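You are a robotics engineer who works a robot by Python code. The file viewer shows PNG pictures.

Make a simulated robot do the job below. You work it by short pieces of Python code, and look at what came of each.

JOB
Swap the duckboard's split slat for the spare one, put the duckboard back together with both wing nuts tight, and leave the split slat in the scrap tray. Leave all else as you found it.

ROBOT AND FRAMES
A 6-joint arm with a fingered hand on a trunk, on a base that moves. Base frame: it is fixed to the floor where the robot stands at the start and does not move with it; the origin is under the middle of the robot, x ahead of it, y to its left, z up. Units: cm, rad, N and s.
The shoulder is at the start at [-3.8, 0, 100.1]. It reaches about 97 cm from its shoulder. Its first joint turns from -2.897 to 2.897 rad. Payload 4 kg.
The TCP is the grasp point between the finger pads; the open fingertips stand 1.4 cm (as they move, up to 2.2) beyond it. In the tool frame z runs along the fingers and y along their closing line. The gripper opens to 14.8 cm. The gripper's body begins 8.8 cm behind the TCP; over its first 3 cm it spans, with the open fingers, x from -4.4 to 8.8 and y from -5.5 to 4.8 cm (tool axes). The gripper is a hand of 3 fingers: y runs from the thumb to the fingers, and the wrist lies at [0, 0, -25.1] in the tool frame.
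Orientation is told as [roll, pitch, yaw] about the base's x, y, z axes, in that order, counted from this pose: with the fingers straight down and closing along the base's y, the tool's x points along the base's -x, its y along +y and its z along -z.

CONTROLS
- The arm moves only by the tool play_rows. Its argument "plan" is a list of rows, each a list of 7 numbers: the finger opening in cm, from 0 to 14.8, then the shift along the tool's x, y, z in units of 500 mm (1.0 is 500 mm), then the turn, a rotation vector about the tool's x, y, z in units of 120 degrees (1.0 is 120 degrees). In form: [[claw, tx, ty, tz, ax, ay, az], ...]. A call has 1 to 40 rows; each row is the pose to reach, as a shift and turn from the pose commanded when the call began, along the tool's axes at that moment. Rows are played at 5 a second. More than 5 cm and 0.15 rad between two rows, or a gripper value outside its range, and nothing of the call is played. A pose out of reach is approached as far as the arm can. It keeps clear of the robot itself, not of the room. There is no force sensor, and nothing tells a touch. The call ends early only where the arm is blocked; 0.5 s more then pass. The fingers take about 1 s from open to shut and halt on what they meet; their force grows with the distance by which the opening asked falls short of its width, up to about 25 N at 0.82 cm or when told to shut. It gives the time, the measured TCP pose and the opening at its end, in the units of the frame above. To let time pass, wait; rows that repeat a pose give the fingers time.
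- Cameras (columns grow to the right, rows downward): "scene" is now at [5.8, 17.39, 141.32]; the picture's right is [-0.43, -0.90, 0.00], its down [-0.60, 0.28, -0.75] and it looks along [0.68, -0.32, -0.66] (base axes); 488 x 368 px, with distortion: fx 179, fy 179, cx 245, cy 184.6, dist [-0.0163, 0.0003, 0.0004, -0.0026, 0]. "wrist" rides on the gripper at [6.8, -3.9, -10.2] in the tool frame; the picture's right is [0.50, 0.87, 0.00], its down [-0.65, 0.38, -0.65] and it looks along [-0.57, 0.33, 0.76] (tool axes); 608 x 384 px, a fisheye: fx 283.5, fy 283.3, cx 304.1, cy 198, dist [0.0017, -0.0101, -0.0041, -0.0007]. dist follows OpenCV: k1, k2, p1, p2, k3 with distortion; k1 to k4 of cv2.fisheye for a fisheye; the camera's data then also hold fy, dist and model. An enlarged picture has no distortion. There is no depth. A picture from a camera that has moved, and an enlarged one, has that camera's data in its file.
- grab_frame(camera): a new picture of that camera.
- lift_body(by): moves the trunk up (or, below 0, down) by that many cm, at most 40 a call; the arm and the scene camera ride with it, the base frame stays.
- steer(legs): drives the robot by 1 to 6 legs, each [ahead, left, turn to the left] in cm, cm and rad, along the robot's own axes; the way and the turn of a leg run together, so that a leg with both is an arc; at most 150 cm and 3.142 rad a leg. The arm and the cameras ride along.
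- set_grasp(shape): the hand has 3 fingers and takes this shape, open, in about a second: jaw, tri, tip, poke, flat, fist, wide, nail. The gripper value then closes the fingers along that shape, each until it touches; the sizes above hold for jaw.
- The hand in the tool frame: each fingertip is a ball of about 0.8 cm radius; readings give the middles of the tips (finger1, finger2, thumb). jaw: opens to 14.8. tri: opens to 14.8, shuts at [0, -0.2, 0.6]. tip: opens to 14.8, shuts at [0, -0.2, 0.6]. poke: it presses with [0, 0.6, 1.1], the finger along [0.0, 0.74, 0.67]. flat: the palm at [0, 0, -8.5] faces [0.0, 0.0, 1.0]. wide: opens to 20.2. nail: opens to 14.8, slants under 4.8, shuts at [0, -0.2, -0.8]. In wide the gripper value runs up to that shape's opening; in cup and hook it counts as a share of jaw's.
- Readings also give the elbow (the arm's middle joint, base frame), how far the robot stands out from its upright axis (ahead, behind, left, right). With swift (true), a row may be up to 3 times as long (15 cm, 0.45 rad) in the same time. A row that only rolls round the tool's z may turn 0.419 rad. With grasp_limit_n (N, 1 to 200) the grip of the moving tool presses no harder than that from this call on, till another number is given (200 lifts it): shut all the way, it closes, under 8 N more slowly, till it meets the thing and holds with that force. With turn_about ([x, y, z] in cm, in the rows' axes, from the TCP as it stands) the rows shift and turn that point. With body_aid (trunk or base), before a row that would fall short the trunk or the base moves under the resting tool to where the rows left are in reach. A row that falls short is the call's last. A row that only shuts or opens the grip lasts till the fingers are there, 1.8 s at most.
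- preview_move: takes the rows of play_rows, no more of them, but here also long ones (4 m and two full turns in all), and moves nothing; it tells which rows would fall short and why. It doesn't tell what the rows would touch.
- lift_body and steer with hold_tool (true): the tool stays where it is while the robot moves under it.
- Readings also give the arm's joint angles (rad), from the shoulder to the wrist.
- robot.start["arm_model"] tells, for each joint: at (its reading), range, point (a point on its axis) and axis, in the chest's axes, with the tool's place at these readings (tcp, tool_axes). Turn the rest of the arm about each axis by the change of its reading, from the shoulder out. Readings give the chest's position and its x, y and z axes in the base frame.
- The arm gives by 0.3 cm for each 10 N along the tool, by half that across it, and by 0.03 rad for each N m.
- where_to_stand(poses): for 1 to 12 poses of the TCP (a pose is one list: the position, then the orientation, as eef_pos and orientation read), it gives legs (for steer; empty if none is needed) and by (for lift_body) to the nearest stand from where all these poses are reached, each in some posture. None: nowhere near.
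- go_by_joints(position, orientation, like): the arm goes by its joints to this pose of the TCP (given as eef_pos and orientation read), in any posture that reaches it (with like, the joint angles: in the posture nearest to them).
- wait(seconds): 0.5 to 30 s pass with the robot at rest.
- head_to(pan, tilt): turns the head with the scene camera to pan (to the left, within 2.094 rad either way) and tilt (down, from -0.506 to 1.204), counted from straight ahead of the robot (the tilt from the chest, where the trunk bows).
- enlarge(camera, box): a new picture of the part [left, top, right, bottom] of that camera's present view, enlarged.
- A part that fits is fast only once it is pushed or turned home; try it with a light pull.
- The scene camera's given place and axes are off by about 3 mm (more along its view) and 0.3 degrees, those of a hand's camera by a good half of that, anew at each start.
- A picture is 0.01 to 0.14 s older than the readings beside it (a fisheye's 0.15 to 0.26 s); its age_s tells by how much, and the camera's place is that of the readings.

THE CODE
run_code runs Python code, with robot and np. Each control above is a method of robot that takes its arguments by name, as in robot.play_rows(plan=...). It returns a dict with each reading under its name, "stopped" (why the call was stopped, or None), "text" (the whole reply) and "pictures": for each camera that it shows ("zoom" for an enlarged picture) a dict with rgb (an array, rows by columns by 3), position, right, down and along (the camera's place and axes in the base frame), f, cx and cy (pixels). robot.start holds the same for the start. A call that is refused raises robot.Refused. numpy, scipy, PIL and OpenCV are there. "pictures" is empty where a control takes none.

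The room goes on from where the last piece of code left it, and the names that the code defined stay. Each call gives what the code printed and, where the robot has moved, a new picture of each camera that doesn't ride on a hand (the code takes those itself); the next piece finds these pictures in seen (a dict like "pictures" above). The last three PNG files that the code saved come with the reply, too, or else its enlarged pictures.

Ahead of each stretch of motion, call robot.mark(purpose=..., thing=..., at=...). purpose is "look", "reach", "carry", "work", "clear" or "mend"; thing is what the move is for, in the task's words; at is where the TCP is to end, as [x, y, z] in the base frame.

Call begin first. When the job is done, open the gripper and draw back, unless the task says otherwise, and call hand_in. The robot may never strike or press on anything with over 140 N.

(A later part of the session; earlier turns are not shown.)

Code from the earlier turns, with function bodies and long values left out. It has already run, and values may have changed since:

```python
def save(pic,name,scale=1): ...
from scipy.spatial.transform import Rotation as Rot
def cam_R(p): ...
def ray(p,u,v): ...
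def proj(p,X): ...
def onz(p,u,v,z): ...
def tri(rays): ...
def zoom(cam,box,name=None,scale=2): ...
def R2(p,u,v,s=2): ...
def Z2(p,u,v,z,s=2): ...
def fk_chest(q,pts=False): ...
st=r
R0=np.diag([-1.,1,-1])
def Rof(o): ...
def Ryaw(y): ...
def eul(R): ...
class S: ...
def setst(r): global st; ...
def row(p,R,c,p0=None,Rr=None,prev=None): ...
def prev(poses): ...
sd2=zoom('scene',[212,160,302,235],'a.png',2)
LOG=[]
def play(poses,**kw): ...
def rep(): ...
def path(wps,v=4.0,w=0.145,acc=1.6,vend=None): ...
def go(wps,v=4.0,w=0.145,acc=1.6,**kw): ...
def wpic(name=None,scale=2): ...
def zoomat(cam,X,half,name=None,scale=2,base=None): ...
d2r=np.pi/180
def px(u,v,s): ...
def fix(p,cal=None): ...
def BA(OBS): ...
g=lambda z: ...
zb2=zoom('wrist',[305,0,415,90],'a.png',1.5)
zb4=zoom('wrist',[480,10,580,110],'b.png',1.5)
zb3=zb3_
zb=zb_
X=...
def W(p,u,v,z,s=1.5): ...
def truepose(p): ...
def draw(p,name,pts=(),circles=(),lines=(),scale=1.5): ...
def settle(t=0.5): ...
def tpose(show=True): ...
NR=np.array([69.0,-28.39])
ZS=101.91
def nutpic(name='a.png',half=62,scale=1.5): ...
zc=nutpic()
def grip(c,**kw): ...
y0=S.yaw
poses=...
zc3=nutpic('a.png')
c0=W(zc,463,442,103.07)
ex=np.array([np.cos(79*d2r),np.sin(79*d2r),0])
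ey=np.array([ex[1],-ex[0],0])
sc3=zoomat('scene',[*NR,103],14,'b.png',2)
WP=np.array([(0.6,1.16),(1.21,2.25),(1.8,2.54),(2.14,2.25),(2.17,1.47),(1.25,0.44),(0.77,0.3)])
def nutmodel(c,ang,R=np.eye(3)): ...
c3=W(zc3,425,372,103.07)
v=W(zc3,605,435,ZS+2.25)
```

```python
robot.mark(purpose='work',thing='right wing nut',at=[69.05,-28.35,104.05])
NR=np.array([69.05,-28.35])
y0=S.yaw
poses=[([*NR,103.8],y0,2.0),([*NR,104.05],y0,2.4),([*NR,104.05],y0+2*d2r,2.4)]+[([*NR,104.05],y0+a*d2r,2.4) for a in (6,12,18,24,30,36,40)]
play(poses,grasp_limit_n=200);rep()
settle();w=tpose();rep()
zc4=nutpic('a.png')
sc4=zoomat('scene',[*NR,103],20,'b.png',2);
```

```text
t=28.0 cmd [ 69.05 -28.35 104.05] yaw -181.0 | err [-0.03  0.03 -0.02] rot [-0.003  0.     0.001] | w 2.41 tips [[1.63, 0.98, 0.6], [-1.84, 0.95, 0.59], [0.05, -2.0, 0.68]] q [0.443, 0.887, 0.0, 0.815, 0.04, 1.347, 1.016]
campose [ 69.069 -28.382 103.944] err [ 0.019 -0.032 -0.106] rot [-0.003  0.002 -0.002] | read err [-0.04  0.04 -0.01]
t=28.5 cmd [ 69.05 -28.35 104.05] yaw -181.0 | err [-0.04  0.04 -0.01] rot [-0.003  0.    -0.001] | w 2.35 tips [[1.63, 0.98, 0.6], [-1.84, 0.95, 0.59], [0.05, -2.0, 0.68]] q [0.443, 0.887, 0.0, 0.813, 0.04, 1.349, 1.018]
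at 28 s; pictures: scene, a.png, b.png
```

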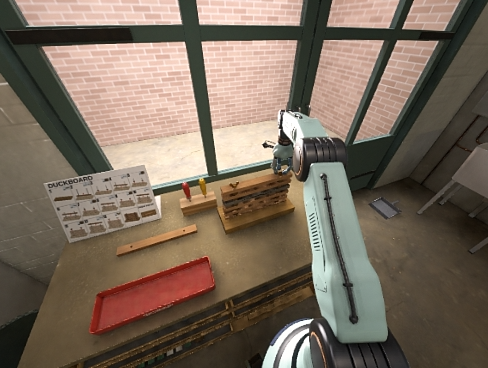

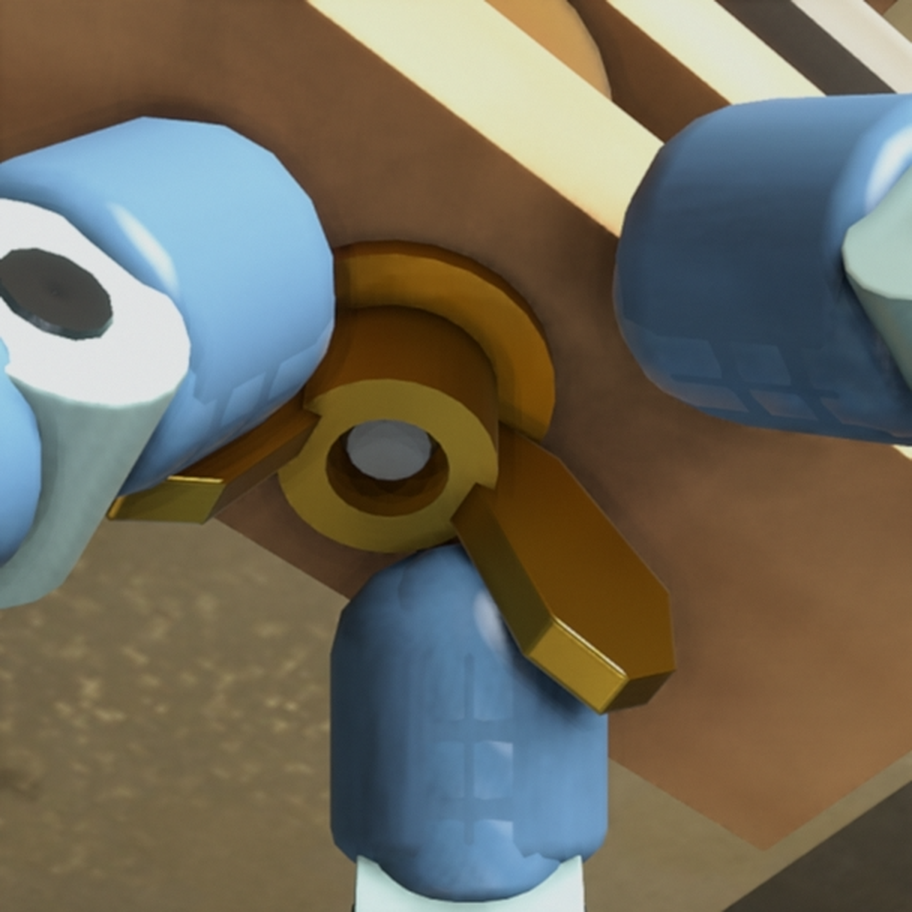

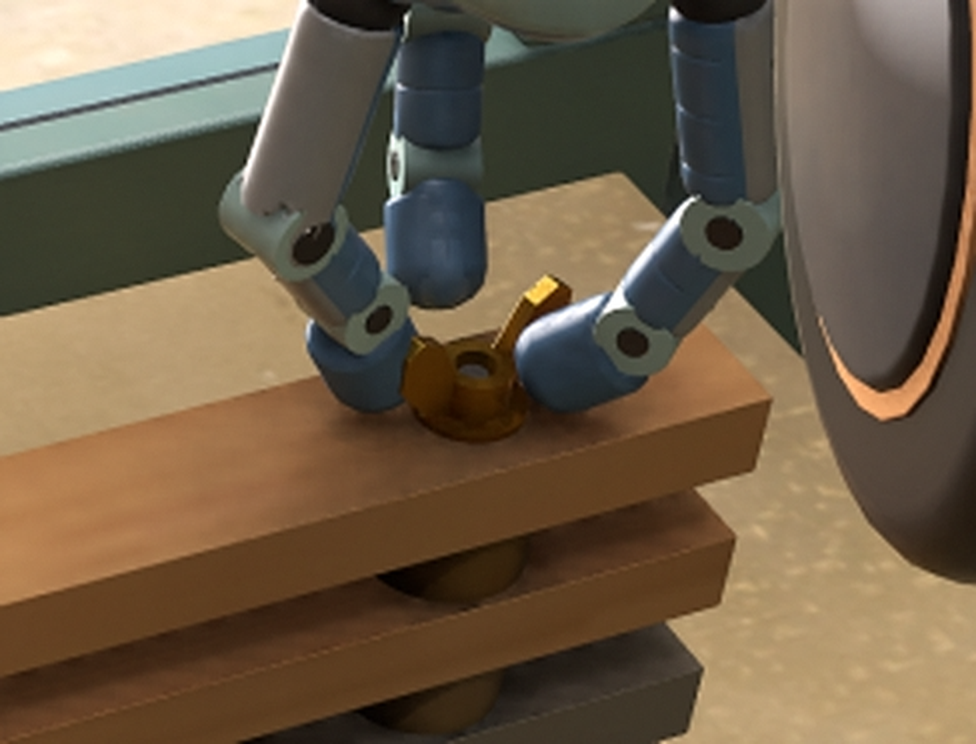

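```python
c4=W(zc4,388,466,103.07);v=W(zc4,627,680,ZS+2.54);print(c4,v-c4,np.degrees(np.arctan2(*(v-c4)[[1,0]])))
draw(zc4,'a.png',**nutmodel([*c4[:2],ZS],92*d2r))
sd5=zoom('scene',[212,160,302,235]);sd5['cam']='scene'
draw(sd5,'b.png',pts=[X[k] for k in ('A','B','FL','BL','jigFR','jigFL','jigFRb','jigFLb','nutL','nutR','s3')],scale=2)
print(sd5['position'],sd2['position'],sd5['right'],sd2['right'],st['chest position'])
```

```text
[ 68.361 -28.068 103.07 ] [ 0.119 -1.782  1.38 ] -86.18998084115604
[ 19.74  23.96 156.48] [ 19.72  23.95 156.48] [-0.536 -0.845  0.   ] [-0.536 -0.845  0.   ] [8.62, 7.79, 115.37]
at 28 s; pictures: a.png, b.png
```

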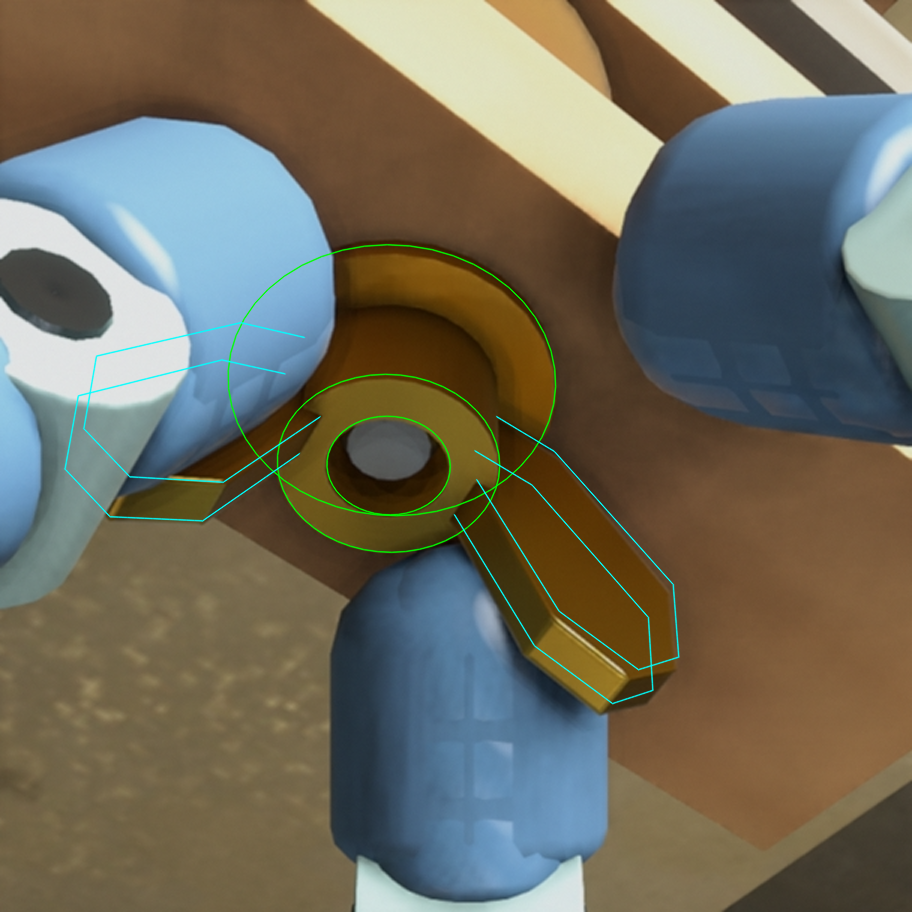

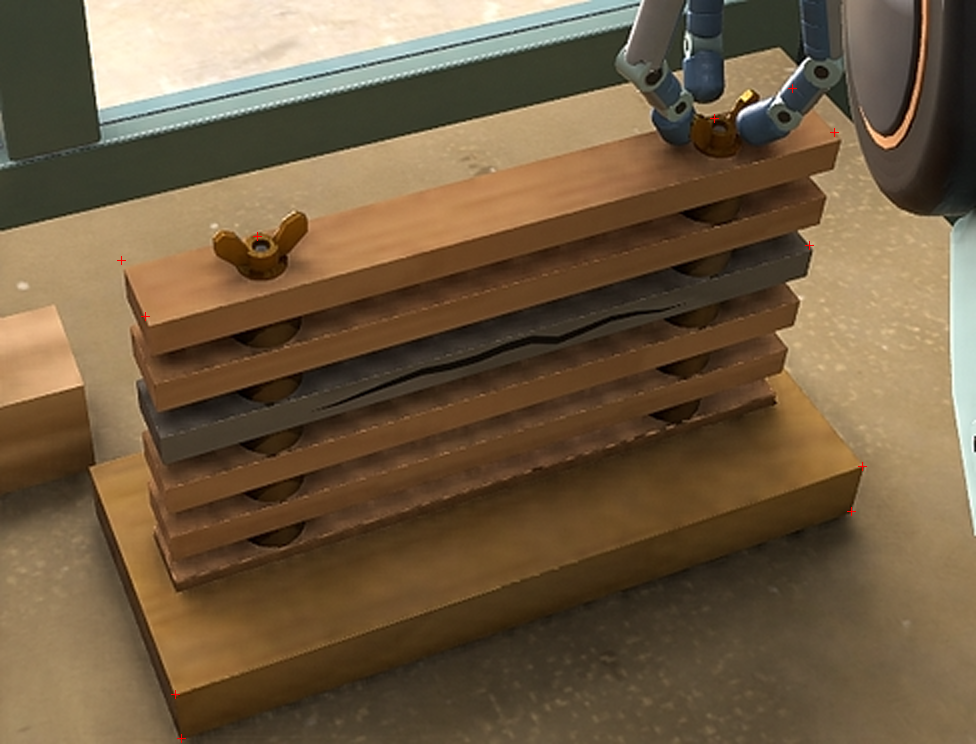

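```python
NR=np.array([69.03,-28.38])
def cpl(N,z,yaw,w,third=30,off=None):
    """TCP so that the two fingers other than 'third' (tool angle 30=f1,150=f2,270=thumb) straddle the axis N"""
    r=(w/2+.8)/2 if off is None else off
    d=Ryaw(yaw)@np.array([np.cos(third*d2r),np.sin(third*d2r),0])
    return (np.array([N[0]+r*d[0],N[1]+r*d[1],z]),yaw,w)
robot.mark(purpose='work',thing='right wing nut',at=list(cpl(NR,104.1,S.yaw+45*d2r,2.8)[0]))
y0=S.yaw
poses=[cpl(NR,104.08,y0,2.8,off=0.5),cpl(NR,104.1,y0,2.8)]+[cpl(NR,104.1,y0+a*d2r,2.8) for a in (3,8,14,20,26,32,36)]
play(poses);rep()
settle();w=tpose();rep()
zc5=nutpic('a.png',70)
sc5=zoomat('scene',[*NR,103],20,'b.png',2);
```

```text
t=30.8 cmd [ 70.126 -28.284 104.1  ] yaw -145.0 | err [-0.136  0.064 -0.01 ] rot [ 0.002  0.003 -0.002] | w 2.73 tips [[1.96, 1.15, 0.62], [-1.86, 1.15, 0.53], [0.05, -2.25, 0.61]] q [0.435, 0.934, 0.0, 0.723, 0.042, 1.398, 0.4]
campose [ 70.155 -28.283 104.107] err [0.029 0.001 0.007] rot [-0.001  0.004 -0.002] | read err [-0.126  0.054 -0.01 ]
t=31.3 cmd [ 70.126 -28.284 104.1  ] yaw -145.0 | err [-0.126  0.054 -0.01 ] rot [ 0.002  0.003 -0.004] | w 2.79 tips [[1.96, 1.15, 0.62], [-1.86, 1.15, 0.53], [0.05, -2.25, 0.61]] q [0.435, 0.934, 0.0, 0.723, 0.042, 1.398, 0.4]
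at 31 s; pictures: scene, a.png, b.png
```

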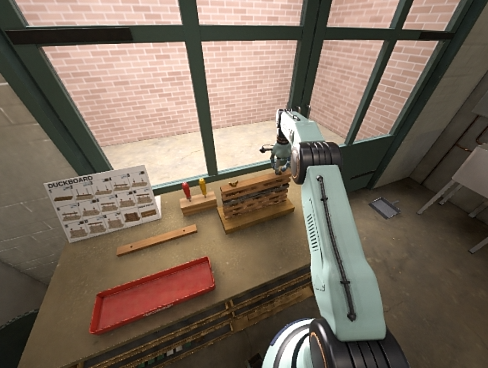

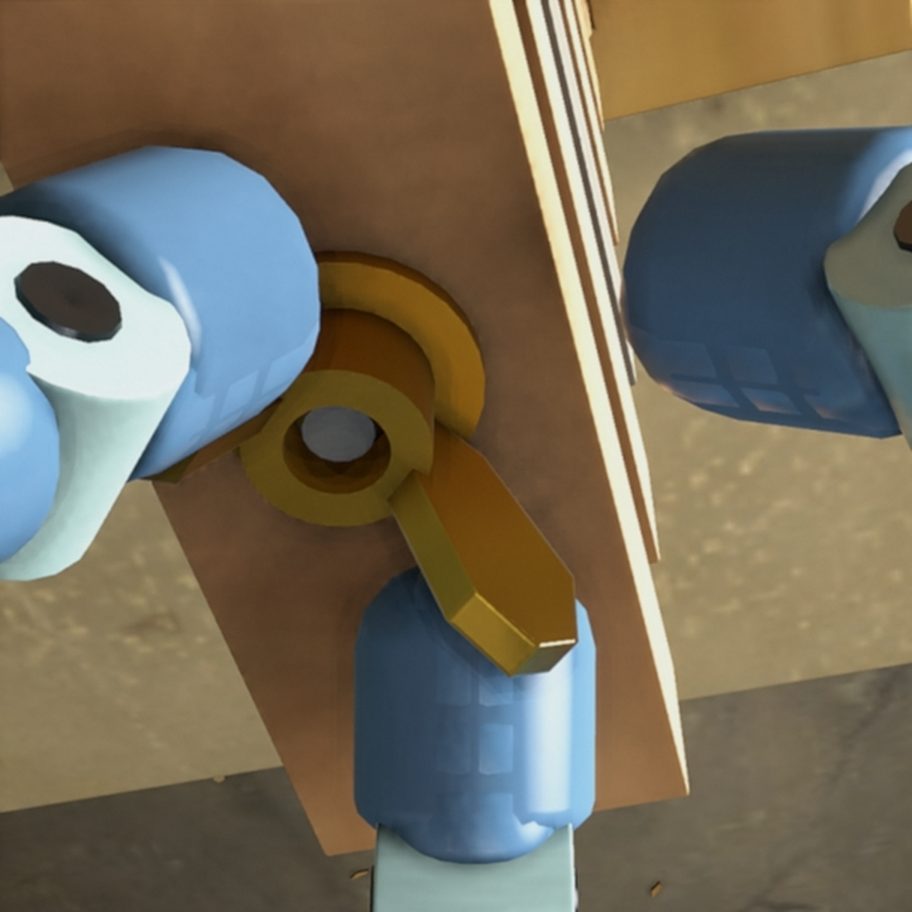

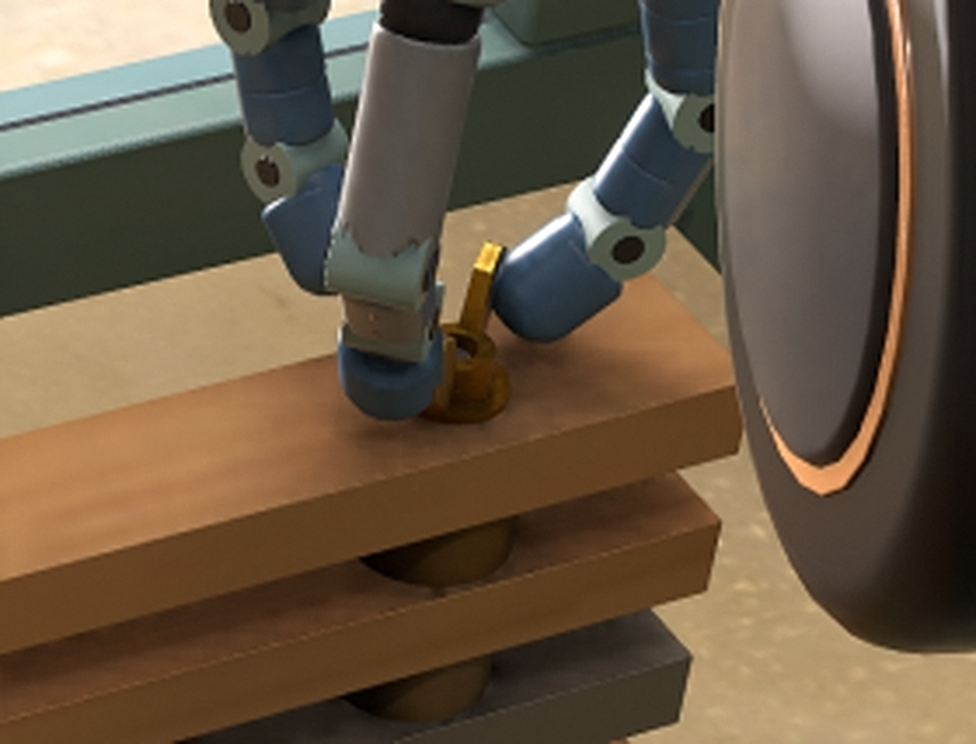

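```python
c5=W(zc5,337,450,103.07);v=W(zc5,528,660,ZS+2.54);print(c5,v-c5,np.degrees(np.arctan2(*(v-c5)[[1,0]])))
def play(poses,ta=None,**kw):
    r=None
    for i in range(0,len(poses),40):
        ch=poses[i:i+40];rows=[];pv=np.zeros(3)
        for e in ch:
            tl=e[3] if len(e)>3 else (0,0)
            Rm=Rof([tl[0],tl[1],0])@R0.T@Ryaw(e[1])
            if ta is None: r_,pv=row(e[0],Rm,min(14.8,max(0,e[2])),prev=pv)
            else: r_,pv=row(np.array(e[0])+Rm@ta,Rm,min(14.8,max(0,e[2])),p0=S.cp+S.cR@ta,prev=pv)
            rows.append([round(x,7) for x in r_])
        if ta is not None: kw['turn_about']=[float(x) for x in ta]
        r=robot.play_rows(plan=rows,**kw);setst(r)
        S.cp=np.array(ch[-1][0],float);S.cR=Rm;S.yaw=ch[-1][1];S.claw=ch[-1][2];S.tilt=np.array(tl,float)
        LOG.append((r['clock'],S.cp.copy(),S.yaw,S.claw,S.p.copy(),r['orientation'],r['gripper_width'],r['fingertips']))
        if r['stopped']:
            print('STOPPED:',r['stopped']);print(r['text']);break
    return r
def prof(L,vmax,acc=1.6):
    """eased fractions 0..1 for a way of length L at vmax per row"""
    L=abs(L)/vmax;N=max(2,int(np.ceil(L+acc)));ta=min(acc,N/2);vm=1/(N-ta);tt=np.arange(1,N+1.)
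    return np.where(tt<ta,.5*vm*tt**2/ta,np.where(tt>N-ta,1-.5*vm*(N-tt)**2/ta,vm*(tt-ta/2)))
def TA(third,w=2.8): 
    r=(w/2+.8)/2;return -r*np.array([np.cos(third*d2r),np.sin(third*d2r),0])
y0=S.yaw;y1=40*d2r
robot.mark(purpose='work',thing='right wing nut',at=list(cpl(NR,104.1,y1,2.8)[0]))
poses=[cpl(NR,104.1,y0+f*(y1-y0),2.8) for f in prof(y1-y0,0.38)]
try:
    play(poses,ta=TA(30));rep()
    settle();w=tpose();rep()
    zc6=nutpic('a.png',70)
    sc6=zoomat('scene',[*NR,103],20,'b.png',2);
except robot.Refused as e: print('refused',e)
```

```text
[ 68.978 -28.194 103.07 ] [ 0.946 -1.557  1.38 ] -58.715777192416034
refused row 2 steps farther than a row can; nothing moved
at 31 s; pictures: scene
```

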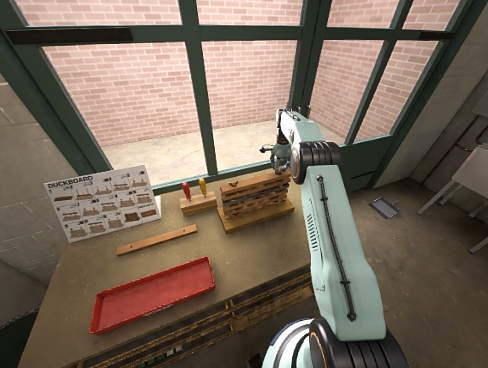

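```python
robot.mark(purpose='work',thing='right wing nut',at=[*NR,103.35])
y0=S.yaw
poses=[cpl(NR,z,y0+a*d2r,w_,off=o) for a,z,w_,o in [(3,104.05,2.8,.95),(9,103.9,2.7,.65),(16,103.7,2.5,.35),(22,103.5,2.3,.1),(25,103.35,2.2,0)]]
poses.append((poses[-1][0],poses[-1][1],0))
play(poses,grasp_limit_n=4);rep()
settle();w=tpose();rep()
zc6=nutpic('a.png',70)
sc6=zoomat('scene',[*NR,103],20,'b.png',2);
```

```text
t=32.8 cmd [ 69.03 -28.38 103.35] yaw -120.0 | err [0.1  0.44 0.2 ] rot [ 0.001  0.004 -0.002] | w 2.46 tips [[1.24, 0.67, 0.32], [-1.32, 0.84, 0.44], [-0.09, -1.79, 0.34]] q [0.44, 0.892, 0.0, 0.82, 0.044, 1.342, -0.045]
campose [ 69.052 -28.149 103.563] err [0.022 0.231 0.213] rot [ 0.001  0.005 -0.002] | read err [0.11 0.43 0.19]
t=33.3 cmd [ 69.03 -28.38 103.35] yaw -120.0 | err [0.11 0.43 0.19] rot [ 0.001  0.004 -0.002] | w 2.43 tips [[1.08, 0.64, 0.36], [-1.32, 0.84, 0.44], [0.03, -1.7, 0.39]] q [0.44, 0.892, 0.0, 0.82, 0.042, 1.342, -0.045]
at 33 s; pictures: scene, a.png, b.png
```

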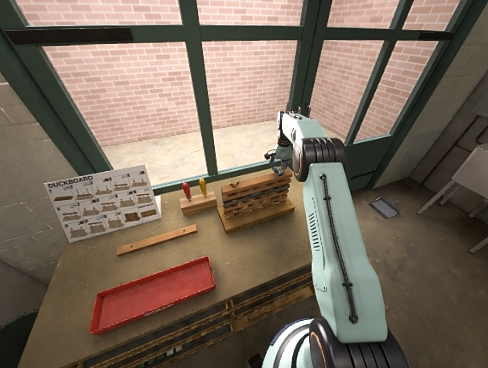

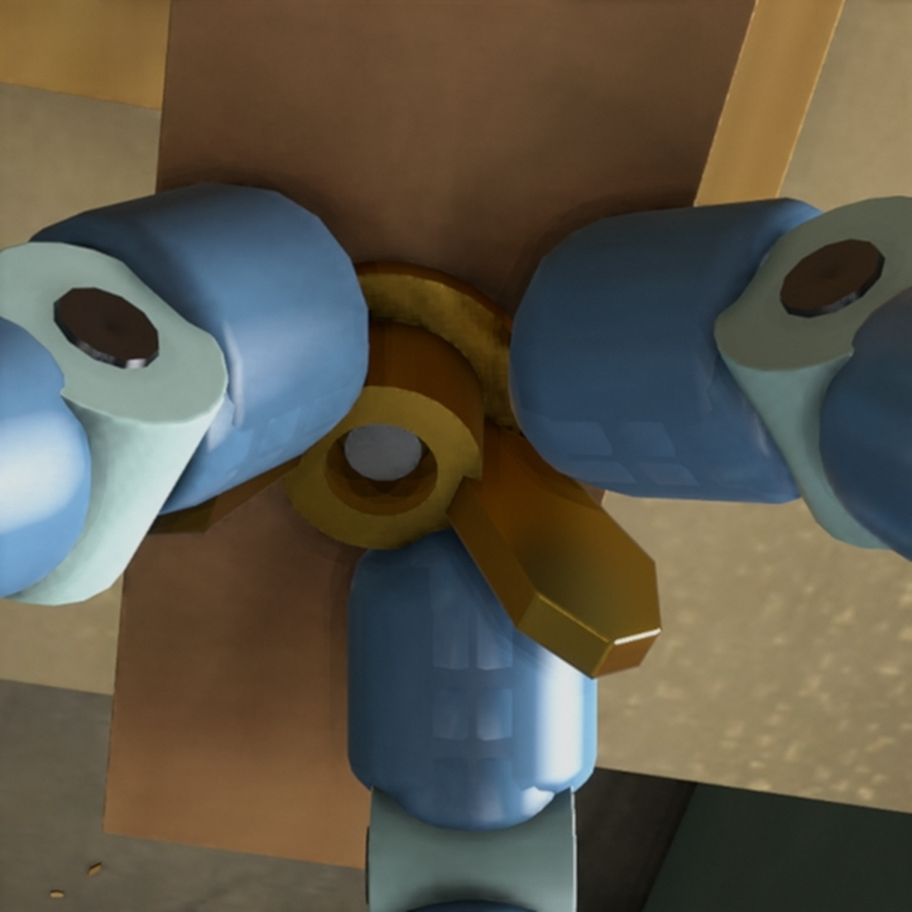

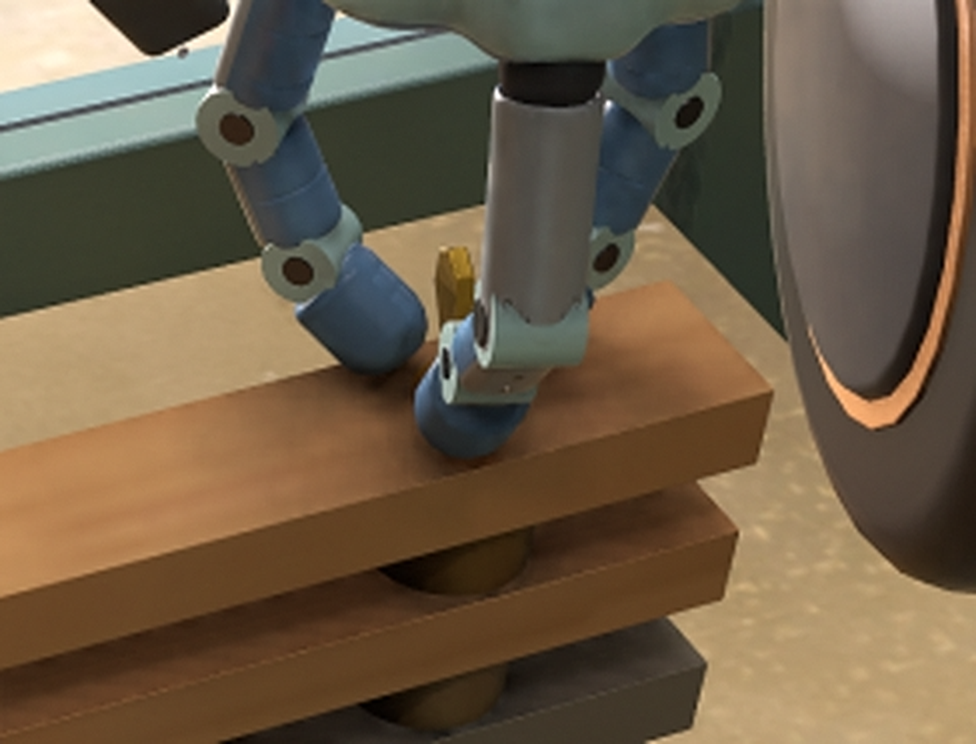

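```python
y0=S.yaw;y1=40*d2r
robot.mark(purpose='work',thing='right wing nut',at=list(cpl(NR,104.15,y1,2.8)[0]))
poses=[cpl(NR,103.8,y0,2.8,off=.3),cpl(NR,104.1,y0,2.8,off=.85),cpl(NR,104.15,y0+.02,2.8)]+[cpl(NR,104.15,y0+.02+f*(y1-y0-.02),2.8) for f in prof(y1-y0,0.25,2)]
play(poses,ta=TA(30),swift=True,grasp_limit_n=200);rep()
settle();w=tpose();rep()
zc7=nutpic('a.png',70)
sc7=zoomat('scene',[*NR,103],20,'b.png',2);
```

```text
t=37.2 cmd [ 67.947 -28.571 104.15 ] yaw 40.0 | err [-0.047  0.101 -0.01 ] rot [-0.001  0.002 -0.001] | w 2.73 tips [[1.88, 1.04, 0.59], [-1.84, 1.08, 0.55], [-0.01, -2.22, 0.62]] q [0.456, 0.853, 0.0, 0.878, 0.044, 1.323, -2.854]
campose [ 67.967 -28.565 104.183] err [0.02  0.006 0.033] rot [ 0.001  0.004 -0.004] | read err [-0.037  0.101 -0.02 ]
t=37.7 cmd [ 67.947 -28.571 104.15 ] yaw 40.0 | err [-0.037  0.101 -0.02 ] rot [ 0.001  0.002 -0.005] | w 2.82 tips [[1.88, 1.04, 0.59], [-1.84, 1.08, 0.55], [-0.01, -2.22, 0.62]] q [0.456, 0.853, 0.0, 0.878, 0.044, 1.323, -2.852]
at 38 s; pictures: scene, a.png, b.png
```

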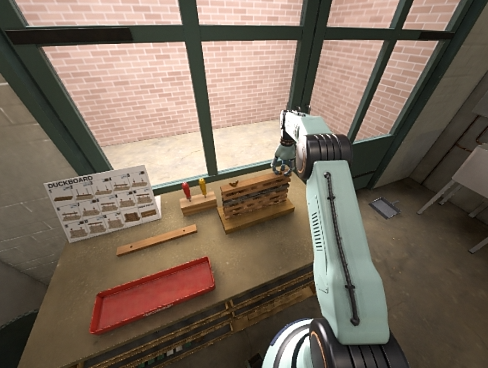

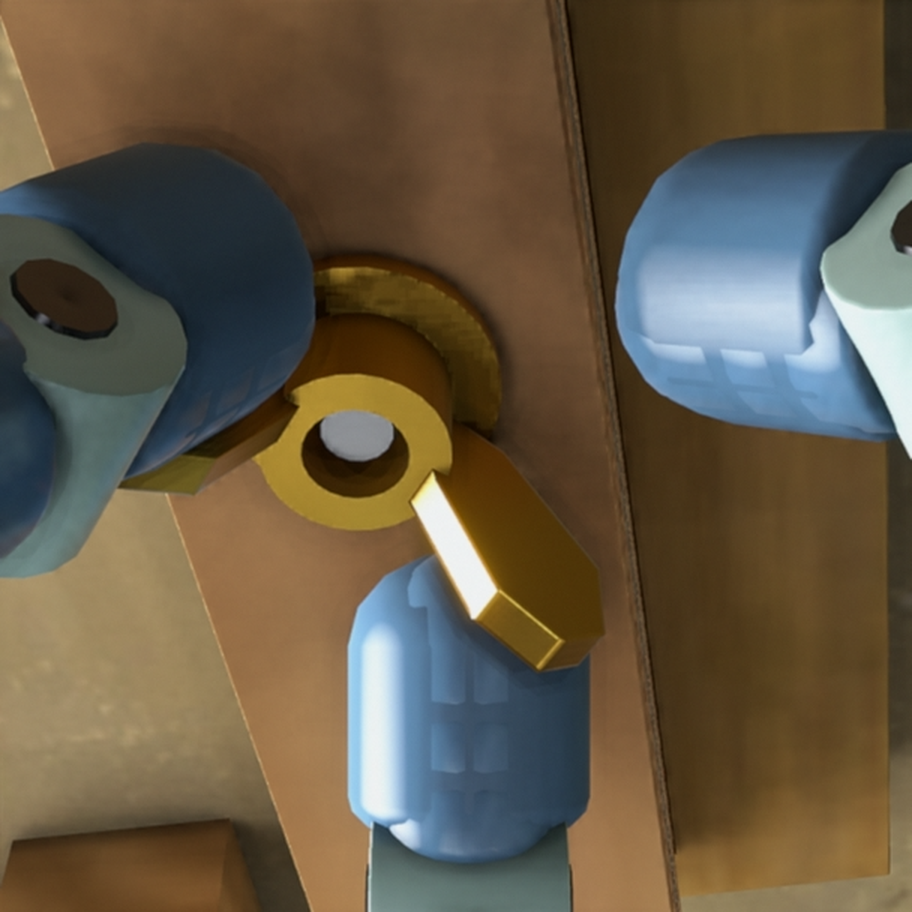

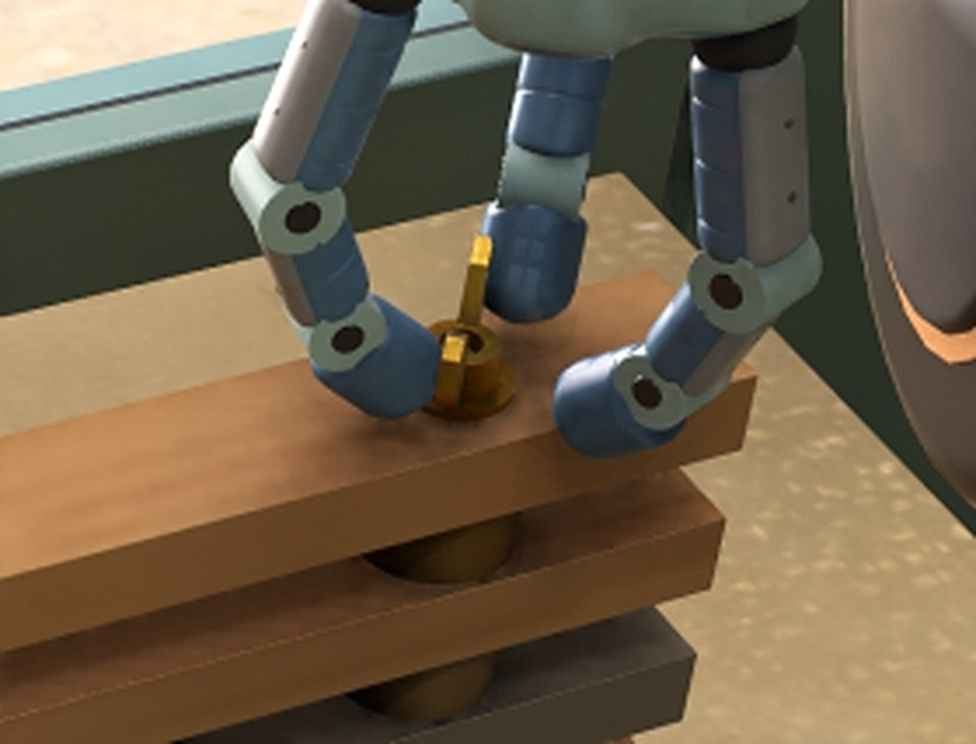

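```python
PITCH=0.125
class Nut: pass
nR=Nut();nR.N=NR;nR.ang=305.;nR.ang0=79.;nR.lim=(-290,45)
def base(n,ang=None): return ZS+PITCH*((n.ang if ang is None else ang)-n.ang0)/360
def stroke_rows(n,sgn=1,maxadv=400,vst=0.28,lift=True,H=2.33,w=2.8,slack=28):
    """hop back and turn the nut with a two-finger couple; sgn=+1 loosens"""
    lo,hi=n.lim;best=None
    for a3 in (30,150,270):
        for k in range(-40,40):
            yc=n.ang-(180+90+sgn*25)+a3+180*k
            if sgn>0 and lo+slack<=yc<hi and (best is None or yc<best[0]): best=(yc,a3)
            if sgn<0 and lo<yc<=hi-slack and (best is None or yc>best[0]): best=(yc,a3)
    yc,a3=best;adv=min(maxadv,(hi-yc) if sgn>0 else (yc-lo));ye=yc+sgn*adv;ys=yc-sgn*slack
    zb=base(n);zt=zb+4.85;y0=S.yaw/d2r;p0=S.cp.copy();P=[]
    pe=cpl(n.N,zt,ys*d2r,w,a3)[0]
    fr=prof((ys-y0)*d2r,0.41,2.2)
    if len(fr)<5: fr=prof(3.3,1)
    for i,f in enumerate(fr):
        y=y0+f*(ys-y0)
        if lift and hasattr(S,'a3') and S.a3 is not None and i<3:
            p=cpl(n.N,0,y*d2r,w,S.a3)[0];p0=p.copy();f0=f
        else:
            f0=f0 if (lift and getattr(S,'a3',None) is not None) else 0
            g_=(f-f0)/(1-f0);p=p0+(pe-p0)*g_
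        p[2]=S.cp[2]+(zt-S.cp[2])*min(1,(i+1)/2.3);P.append((p,y*d2r,w))
    P.append(cpl(n.N,zb+H+1.3,(ys+sgn*1)*d2r,w,a3));P.append(cpl(n.N,zb+H+.2,(ys+sgn*4)*d2r,w,a3))
    y1=ys+sgn*4
    for f in prof((ye-y1)*d2r,vst,2):
        y=y1+f*(ye-y1);a=n.ang+(max(0,y-yc) if sgn>0 else min(0,y-yc))
        P.append(cpl(n.N,base(n,a)+H,y*d2r,w,a3))
    return P,a3,n.ang+sgn*adv
def stroke(n,sgn=1,**kw):
    P,a3,a=stroke_rows(n,sgn,**kw)
    k=len(P)
    if k>40:
        zz=[p[0][2] for p in P];i=max(j for j in range(k) if zz[j]>=max(zz)-1e-6)+1
        r=play(P[:i],swift=True)
        if not r['stopped']: r=play(P[i:],swift=True)
    else: r=play(P,swift=True)
    S.a3=a3;n.ang=a;print('rows',k,'third',a3,'nut angle',a,'turns',round((a-n.ang0)/360,2));rep();return r
S.a3=30
P,a3,a=stroke_rows(nR,vst=.29)
print(len(P),a3,a)
for p in P: print(p[0],round(p[1]/d2r))
```

```text
41 270 610.0
[ 67.934 -28.475 105.319] 35
[ 67.947 -28.186 106.488] 20
[ 68.098 -27.795 106.838] -2
[ 68.252 -27.867 106.838] -24
[ 68.405 -27.939 106.838] -46
[ 68.558 -28.01  106.838] -69
[ 68.712 -28.082 106.838] -91
[ 68.865 -28.154 106.838] -113
[ 69.018 -28.225 106.838] -135
[ 69.172 -28.297 106.838] -157
[ 69.325 -28.369 106.838] -179
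[ 69.478 -28.44  106.838] -202
[ 69.632 -28.512 106.838] -224
[ 69.785 -28.584 106.838] -246
[ 69.937 -28.655 106.838] -268
[ 70.041 -28.704 106.838] -283
[ 70.076 -28.72  106.838] -288
[ 70.082 -28.702 105.618] -287
[ 70.097 -28.646 104.518] -284
[ 70.114 -28.569 104.318] -280
[ 70.129 -28.333 104.318] -268
[ 70.071 -28.024 104.322] -251
[ 69.927 -27.744 104.327] -235
[ 69.71  -27.516 104.333] -218
[ 69.438 -27.358 104.339] -202
[ 69.132 -27.285 104.344] -185
[ 68.817 -27.301 104.35 ] -169
[ 68.52  -27.405 104.356] -152
[ 68.265 -27.589 104.362] -136
[ 68.073 -27.838 104.367] -120
[ 67.958 -28.132 104.373] -103
[ 67.932 -28.445 104.379] -87
[ 67.995 -28.754 104.384] -70
[ 68.143 -29.031 104.39 ] -54
[ 68.364 -29.256 104.396] -37
[ 68.639 -29.408 104.402] -21
[ 68.947 -29.477 104.407] -4
[ 69.261 -29.456 104.413] 12
[ 69.556 -29.346 104.419] 29
[ 69.75  -29.212 104.423] 41
[ 69.808 -29.158 104.424] 45
at 38 s; pictures: none, as the robot has not moved
```

```python
robot.mark(purpose='work',thing='right wing nut',at=[69.8,-29.2,104.4])
stroke(nR,vst=.305)
settle();w=tpose()
zc8=nutpic('a.png',70)
sc8=zoomat('scene',[*NR,103],20,'b.png',2);
```

```text
rows 40 third 270 nut angle 610.0 turns 1.48
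t=46.1 cmd [ 69.808 -29.158 104.424] yaw 45.0 | err [-0.118  0.008 -0.124] rot [ 0.001  0.004 -0.005] | w 2.75 tips [[1.88, 1.04, 0.59], [-1.95, 1.22, 0.62], [-0.01, -2.22, 0.62]] q [0.45, 0.944, 0.0, 0.693, 0.044, 1.419, -2.929]
campose [ 69.835 -29.137 104.488] err [0.027 0.021 0.064] rot [0.002 0.004 0.002] | read err [-0.078 -0.002 -0.134]
at 47 s; pictures: scene, a.png, b.png
```

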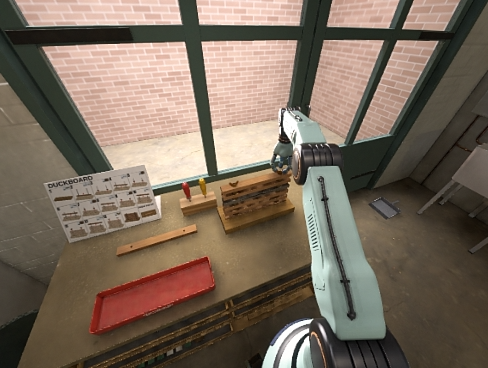

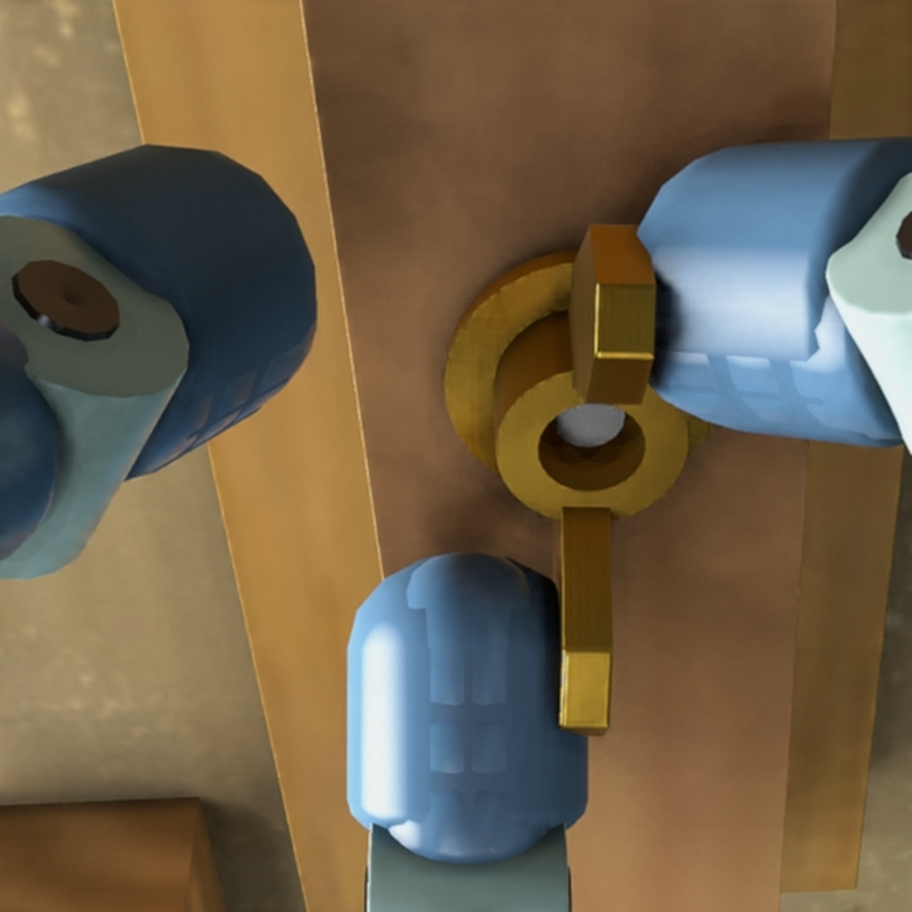

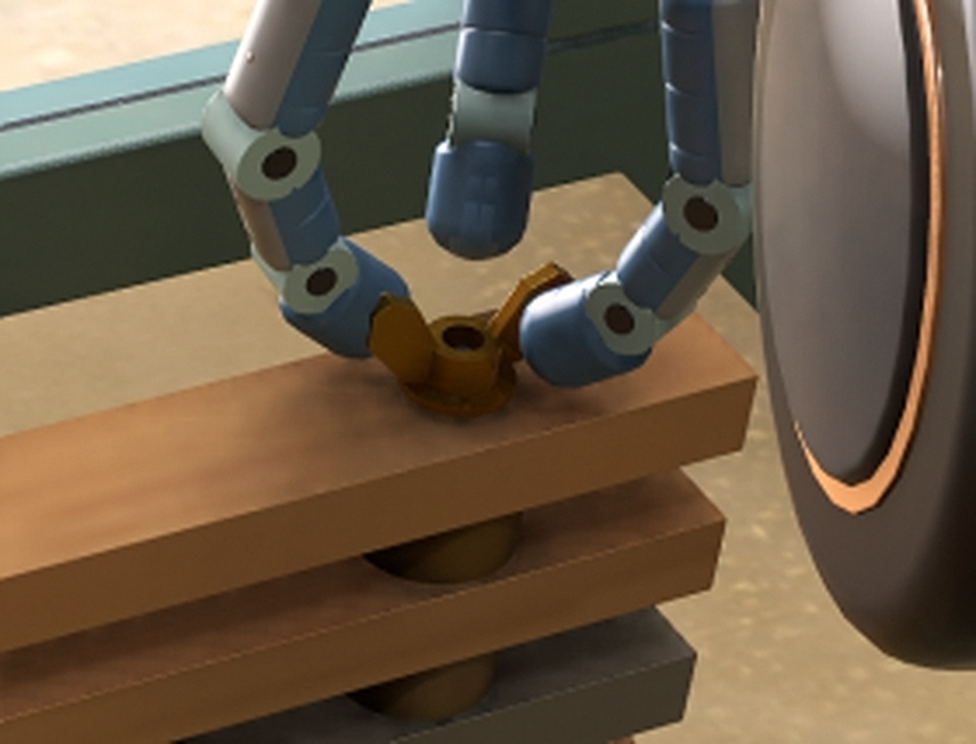

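```python
def roddepth(z,n,uvh,vrod,s=1.5):
    """z of the hub top and rod top from the hole's centre pixel and the rod tip's far edge"""
    c=W(z,*uvh,base(n)+1.16,s)
    o,d=ray(fix(z),*px(uvh[0],vrod,s));h=np.array([d[0],d[1],0]);h/=np.linalg.norm(h)
    k=((c+.3*h-o)@h)/(d@h);return c,c[2]-(o+k*d)[2]
nR.ang=121;print(roddepth(zc5,nR,(337,450),461));nR.ang=305;print(roddepth(zc7,nR,(355,455),461));nR.ang=610;print(roddepth(zc8,nR,(591,447),447))
for i in range(2):
    r=stroke(nR,vst=.305)
    if r['stopped']: break
settle();w=tpose()
zc9=nutpic('a.png',70)
sc9=zoomat('scene',[*NR,103],20,'b.png',2);
```

```text
(array([ 68.983, -28.185, 103.085]), np.float64(0.2527397086103633))
(array([ 69.02 , -28.464, 103.148]), np.float64(0.32168219889759087))
(array([ 69.049, -28.371, 103.254]), np.float64(0.40494355358107725))
rows 40 third 150 nut angle 910 turns 2.31
t=55.0 cmd [ 69.315 -27.317 104.529] yaw 45.0 | err [ 0.035  0.027 -0.179] rot [-0.001  0.005  0.003] | w 2.84 tips [[1.71, 1.21, 0.65], [-1.95, 1.09, 0.58], [0.04, -2.19, 0.49]] q [0.429, 0.874, 0.0, 0.827, 0.04, 1.353, -2.918]
rows 40 third 30 nut angle 1210 turns 3.14
t=63.3 cmd [ 67.967 -28.665 104.633] yaw 45.0 | err [-0.117  0.015  0.007] rot [ 0.     0.006 -0.003] | w 2.71 tips [[1.88, 1.11, 0.59], [-1.95, 1.09, 0.58], [0.03, -2.15, 0.59]] q [0.457, 0.855, 0.0, 0.862, 0.042, 1.339, -2.943]
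campose [ 67.851 -28.611 104.552] err [-0.117  0.053 -0.081] rot [ 0.003  0.004 -0.003] | read err [-0.127  0.015 -0.003]
at 64 s; pictures: scene, a.png, b.png
```

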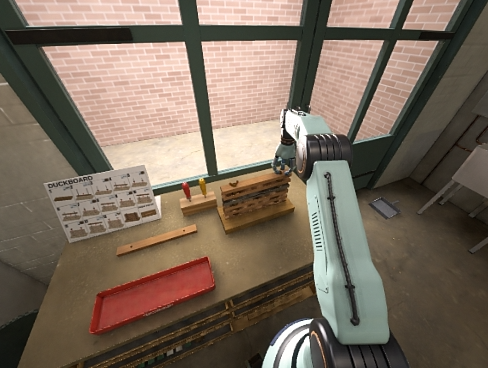

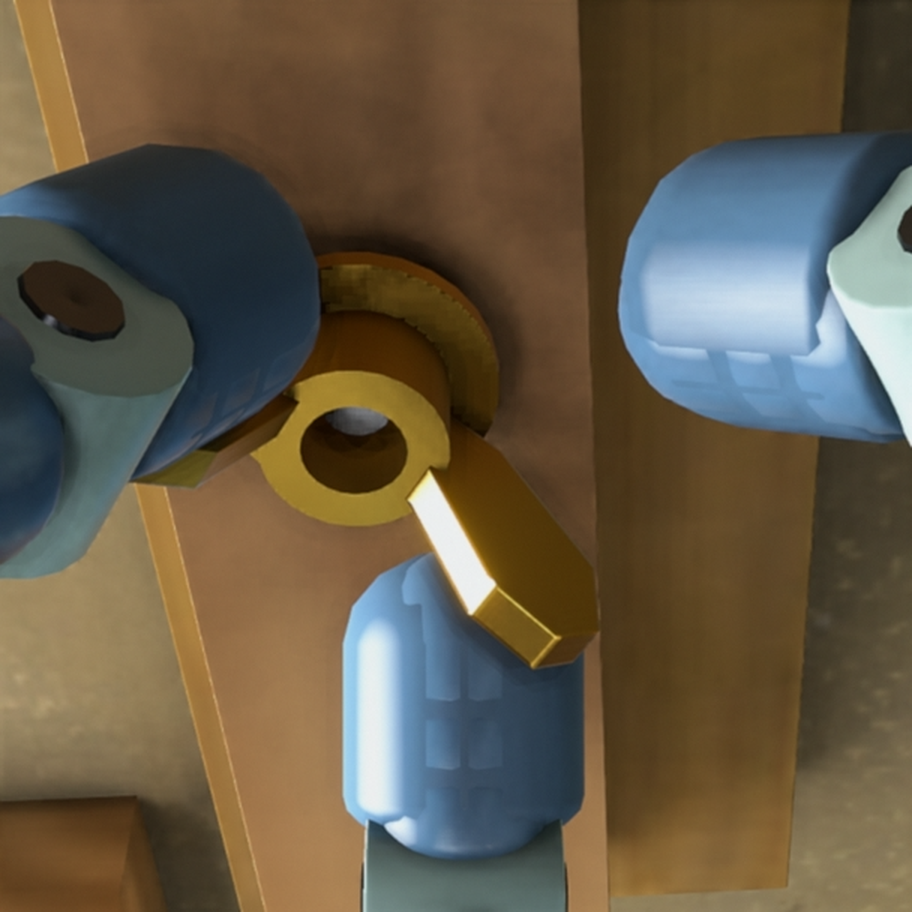

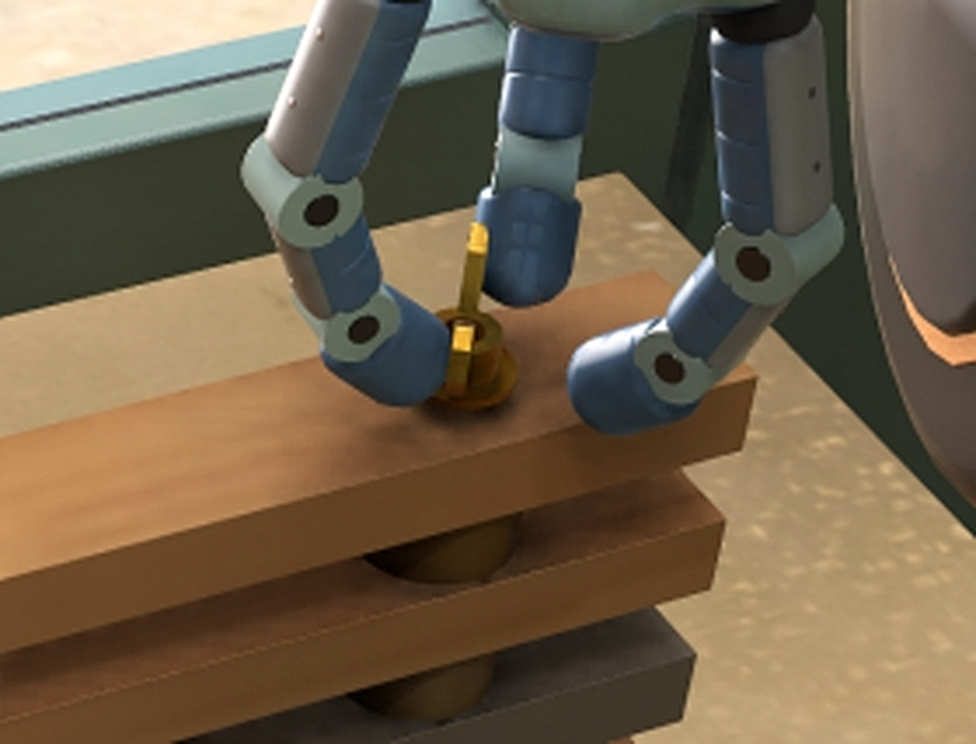

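```python
print(roddepth(zc9,nR,(353,450),435))
def tag(z):
    z['cp']=S.cp.copy();z['cR']=S.cR.copy();return z
E=Rot.from_rotvec([0.0005,0.0035,-0.0015]).as_matrix()
for z,p,y in [(zb,[70,-28.08,107.96],-283),(zb2,[70,-28.08,107.96],-283),(zb3,[70,-28.08,107.96],-283),(zb4,[70,-28.08,107.96],-283),(zc,[69,-28.39,103.55],-281),(zc5,[70.126,-28.284,104.1],-145),(zc7,[67.947,-28.571,104.15],40),(zc8,[69.808,-29.158,104.424],45),(zc9,S.cp,45)]:
    z['cp']=np.array(p,float);z['cR']=E@Ryaw(y*d2r)
S.cR=E@S.cR
_nutpic=nutpic
def nutpic(name='a.png',half=70,scale=1.5): return tag(_nutpic(name,half,scale))
NR=np.array([68.98,-28.37]);nR.N=NR
for i in range(2):
    r=stroke(nR,vst=.305)
    if r['stopped']: break
settle();w=tpose()
zc10=nutpic('a.png',70)
sc10=zoomat('scene',[*NR,103],20,'b.png',2);
```

```text
(array([ 68.906, -28.429, 103.463]), np.float64(0.6158290956272339))
rows 40 third 270 nut angle 1510 turns 3.98
t=72.3 cmd [ 69.758 -29.148 104.737] yaw 45.0 | err [-0.068  0.048 -0.097] rot [0.001 0.002 0.001] | w 2.77 tips [[1.89, 1.2, 0.61], [-1.85, 1.23, 0.59], [0.04, -2.19, 0.68]] q [0.449, 0.939, 0.0, 0.695, 0.044, 1.419, -2.93]
rows 40 third 150 nut angle 1810 turns 4.81
t=80.7 cmd [ 69.265 -27.307 104.841] yaw 45.0 | err [-0.085  0.177 -0.071] rot [-0.001 -0.     0.007] | w 2.78 tips [[1.86, 1.09, 0.57], [-1.92, 1.11, 0.54], [0.04, -2.19, 0.68]] q [0.429, 0.867, 0.0, 0.831, 0.042, 1.353, -2.922]
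campose [ 69.434 -27.201 104.855] err [0.17  0.106 0.014] rot [0.001 0.    0.003] | read err [-0.085  0.177 -0.071]
at 81 s; pictures: scene, a.png, b.png
```

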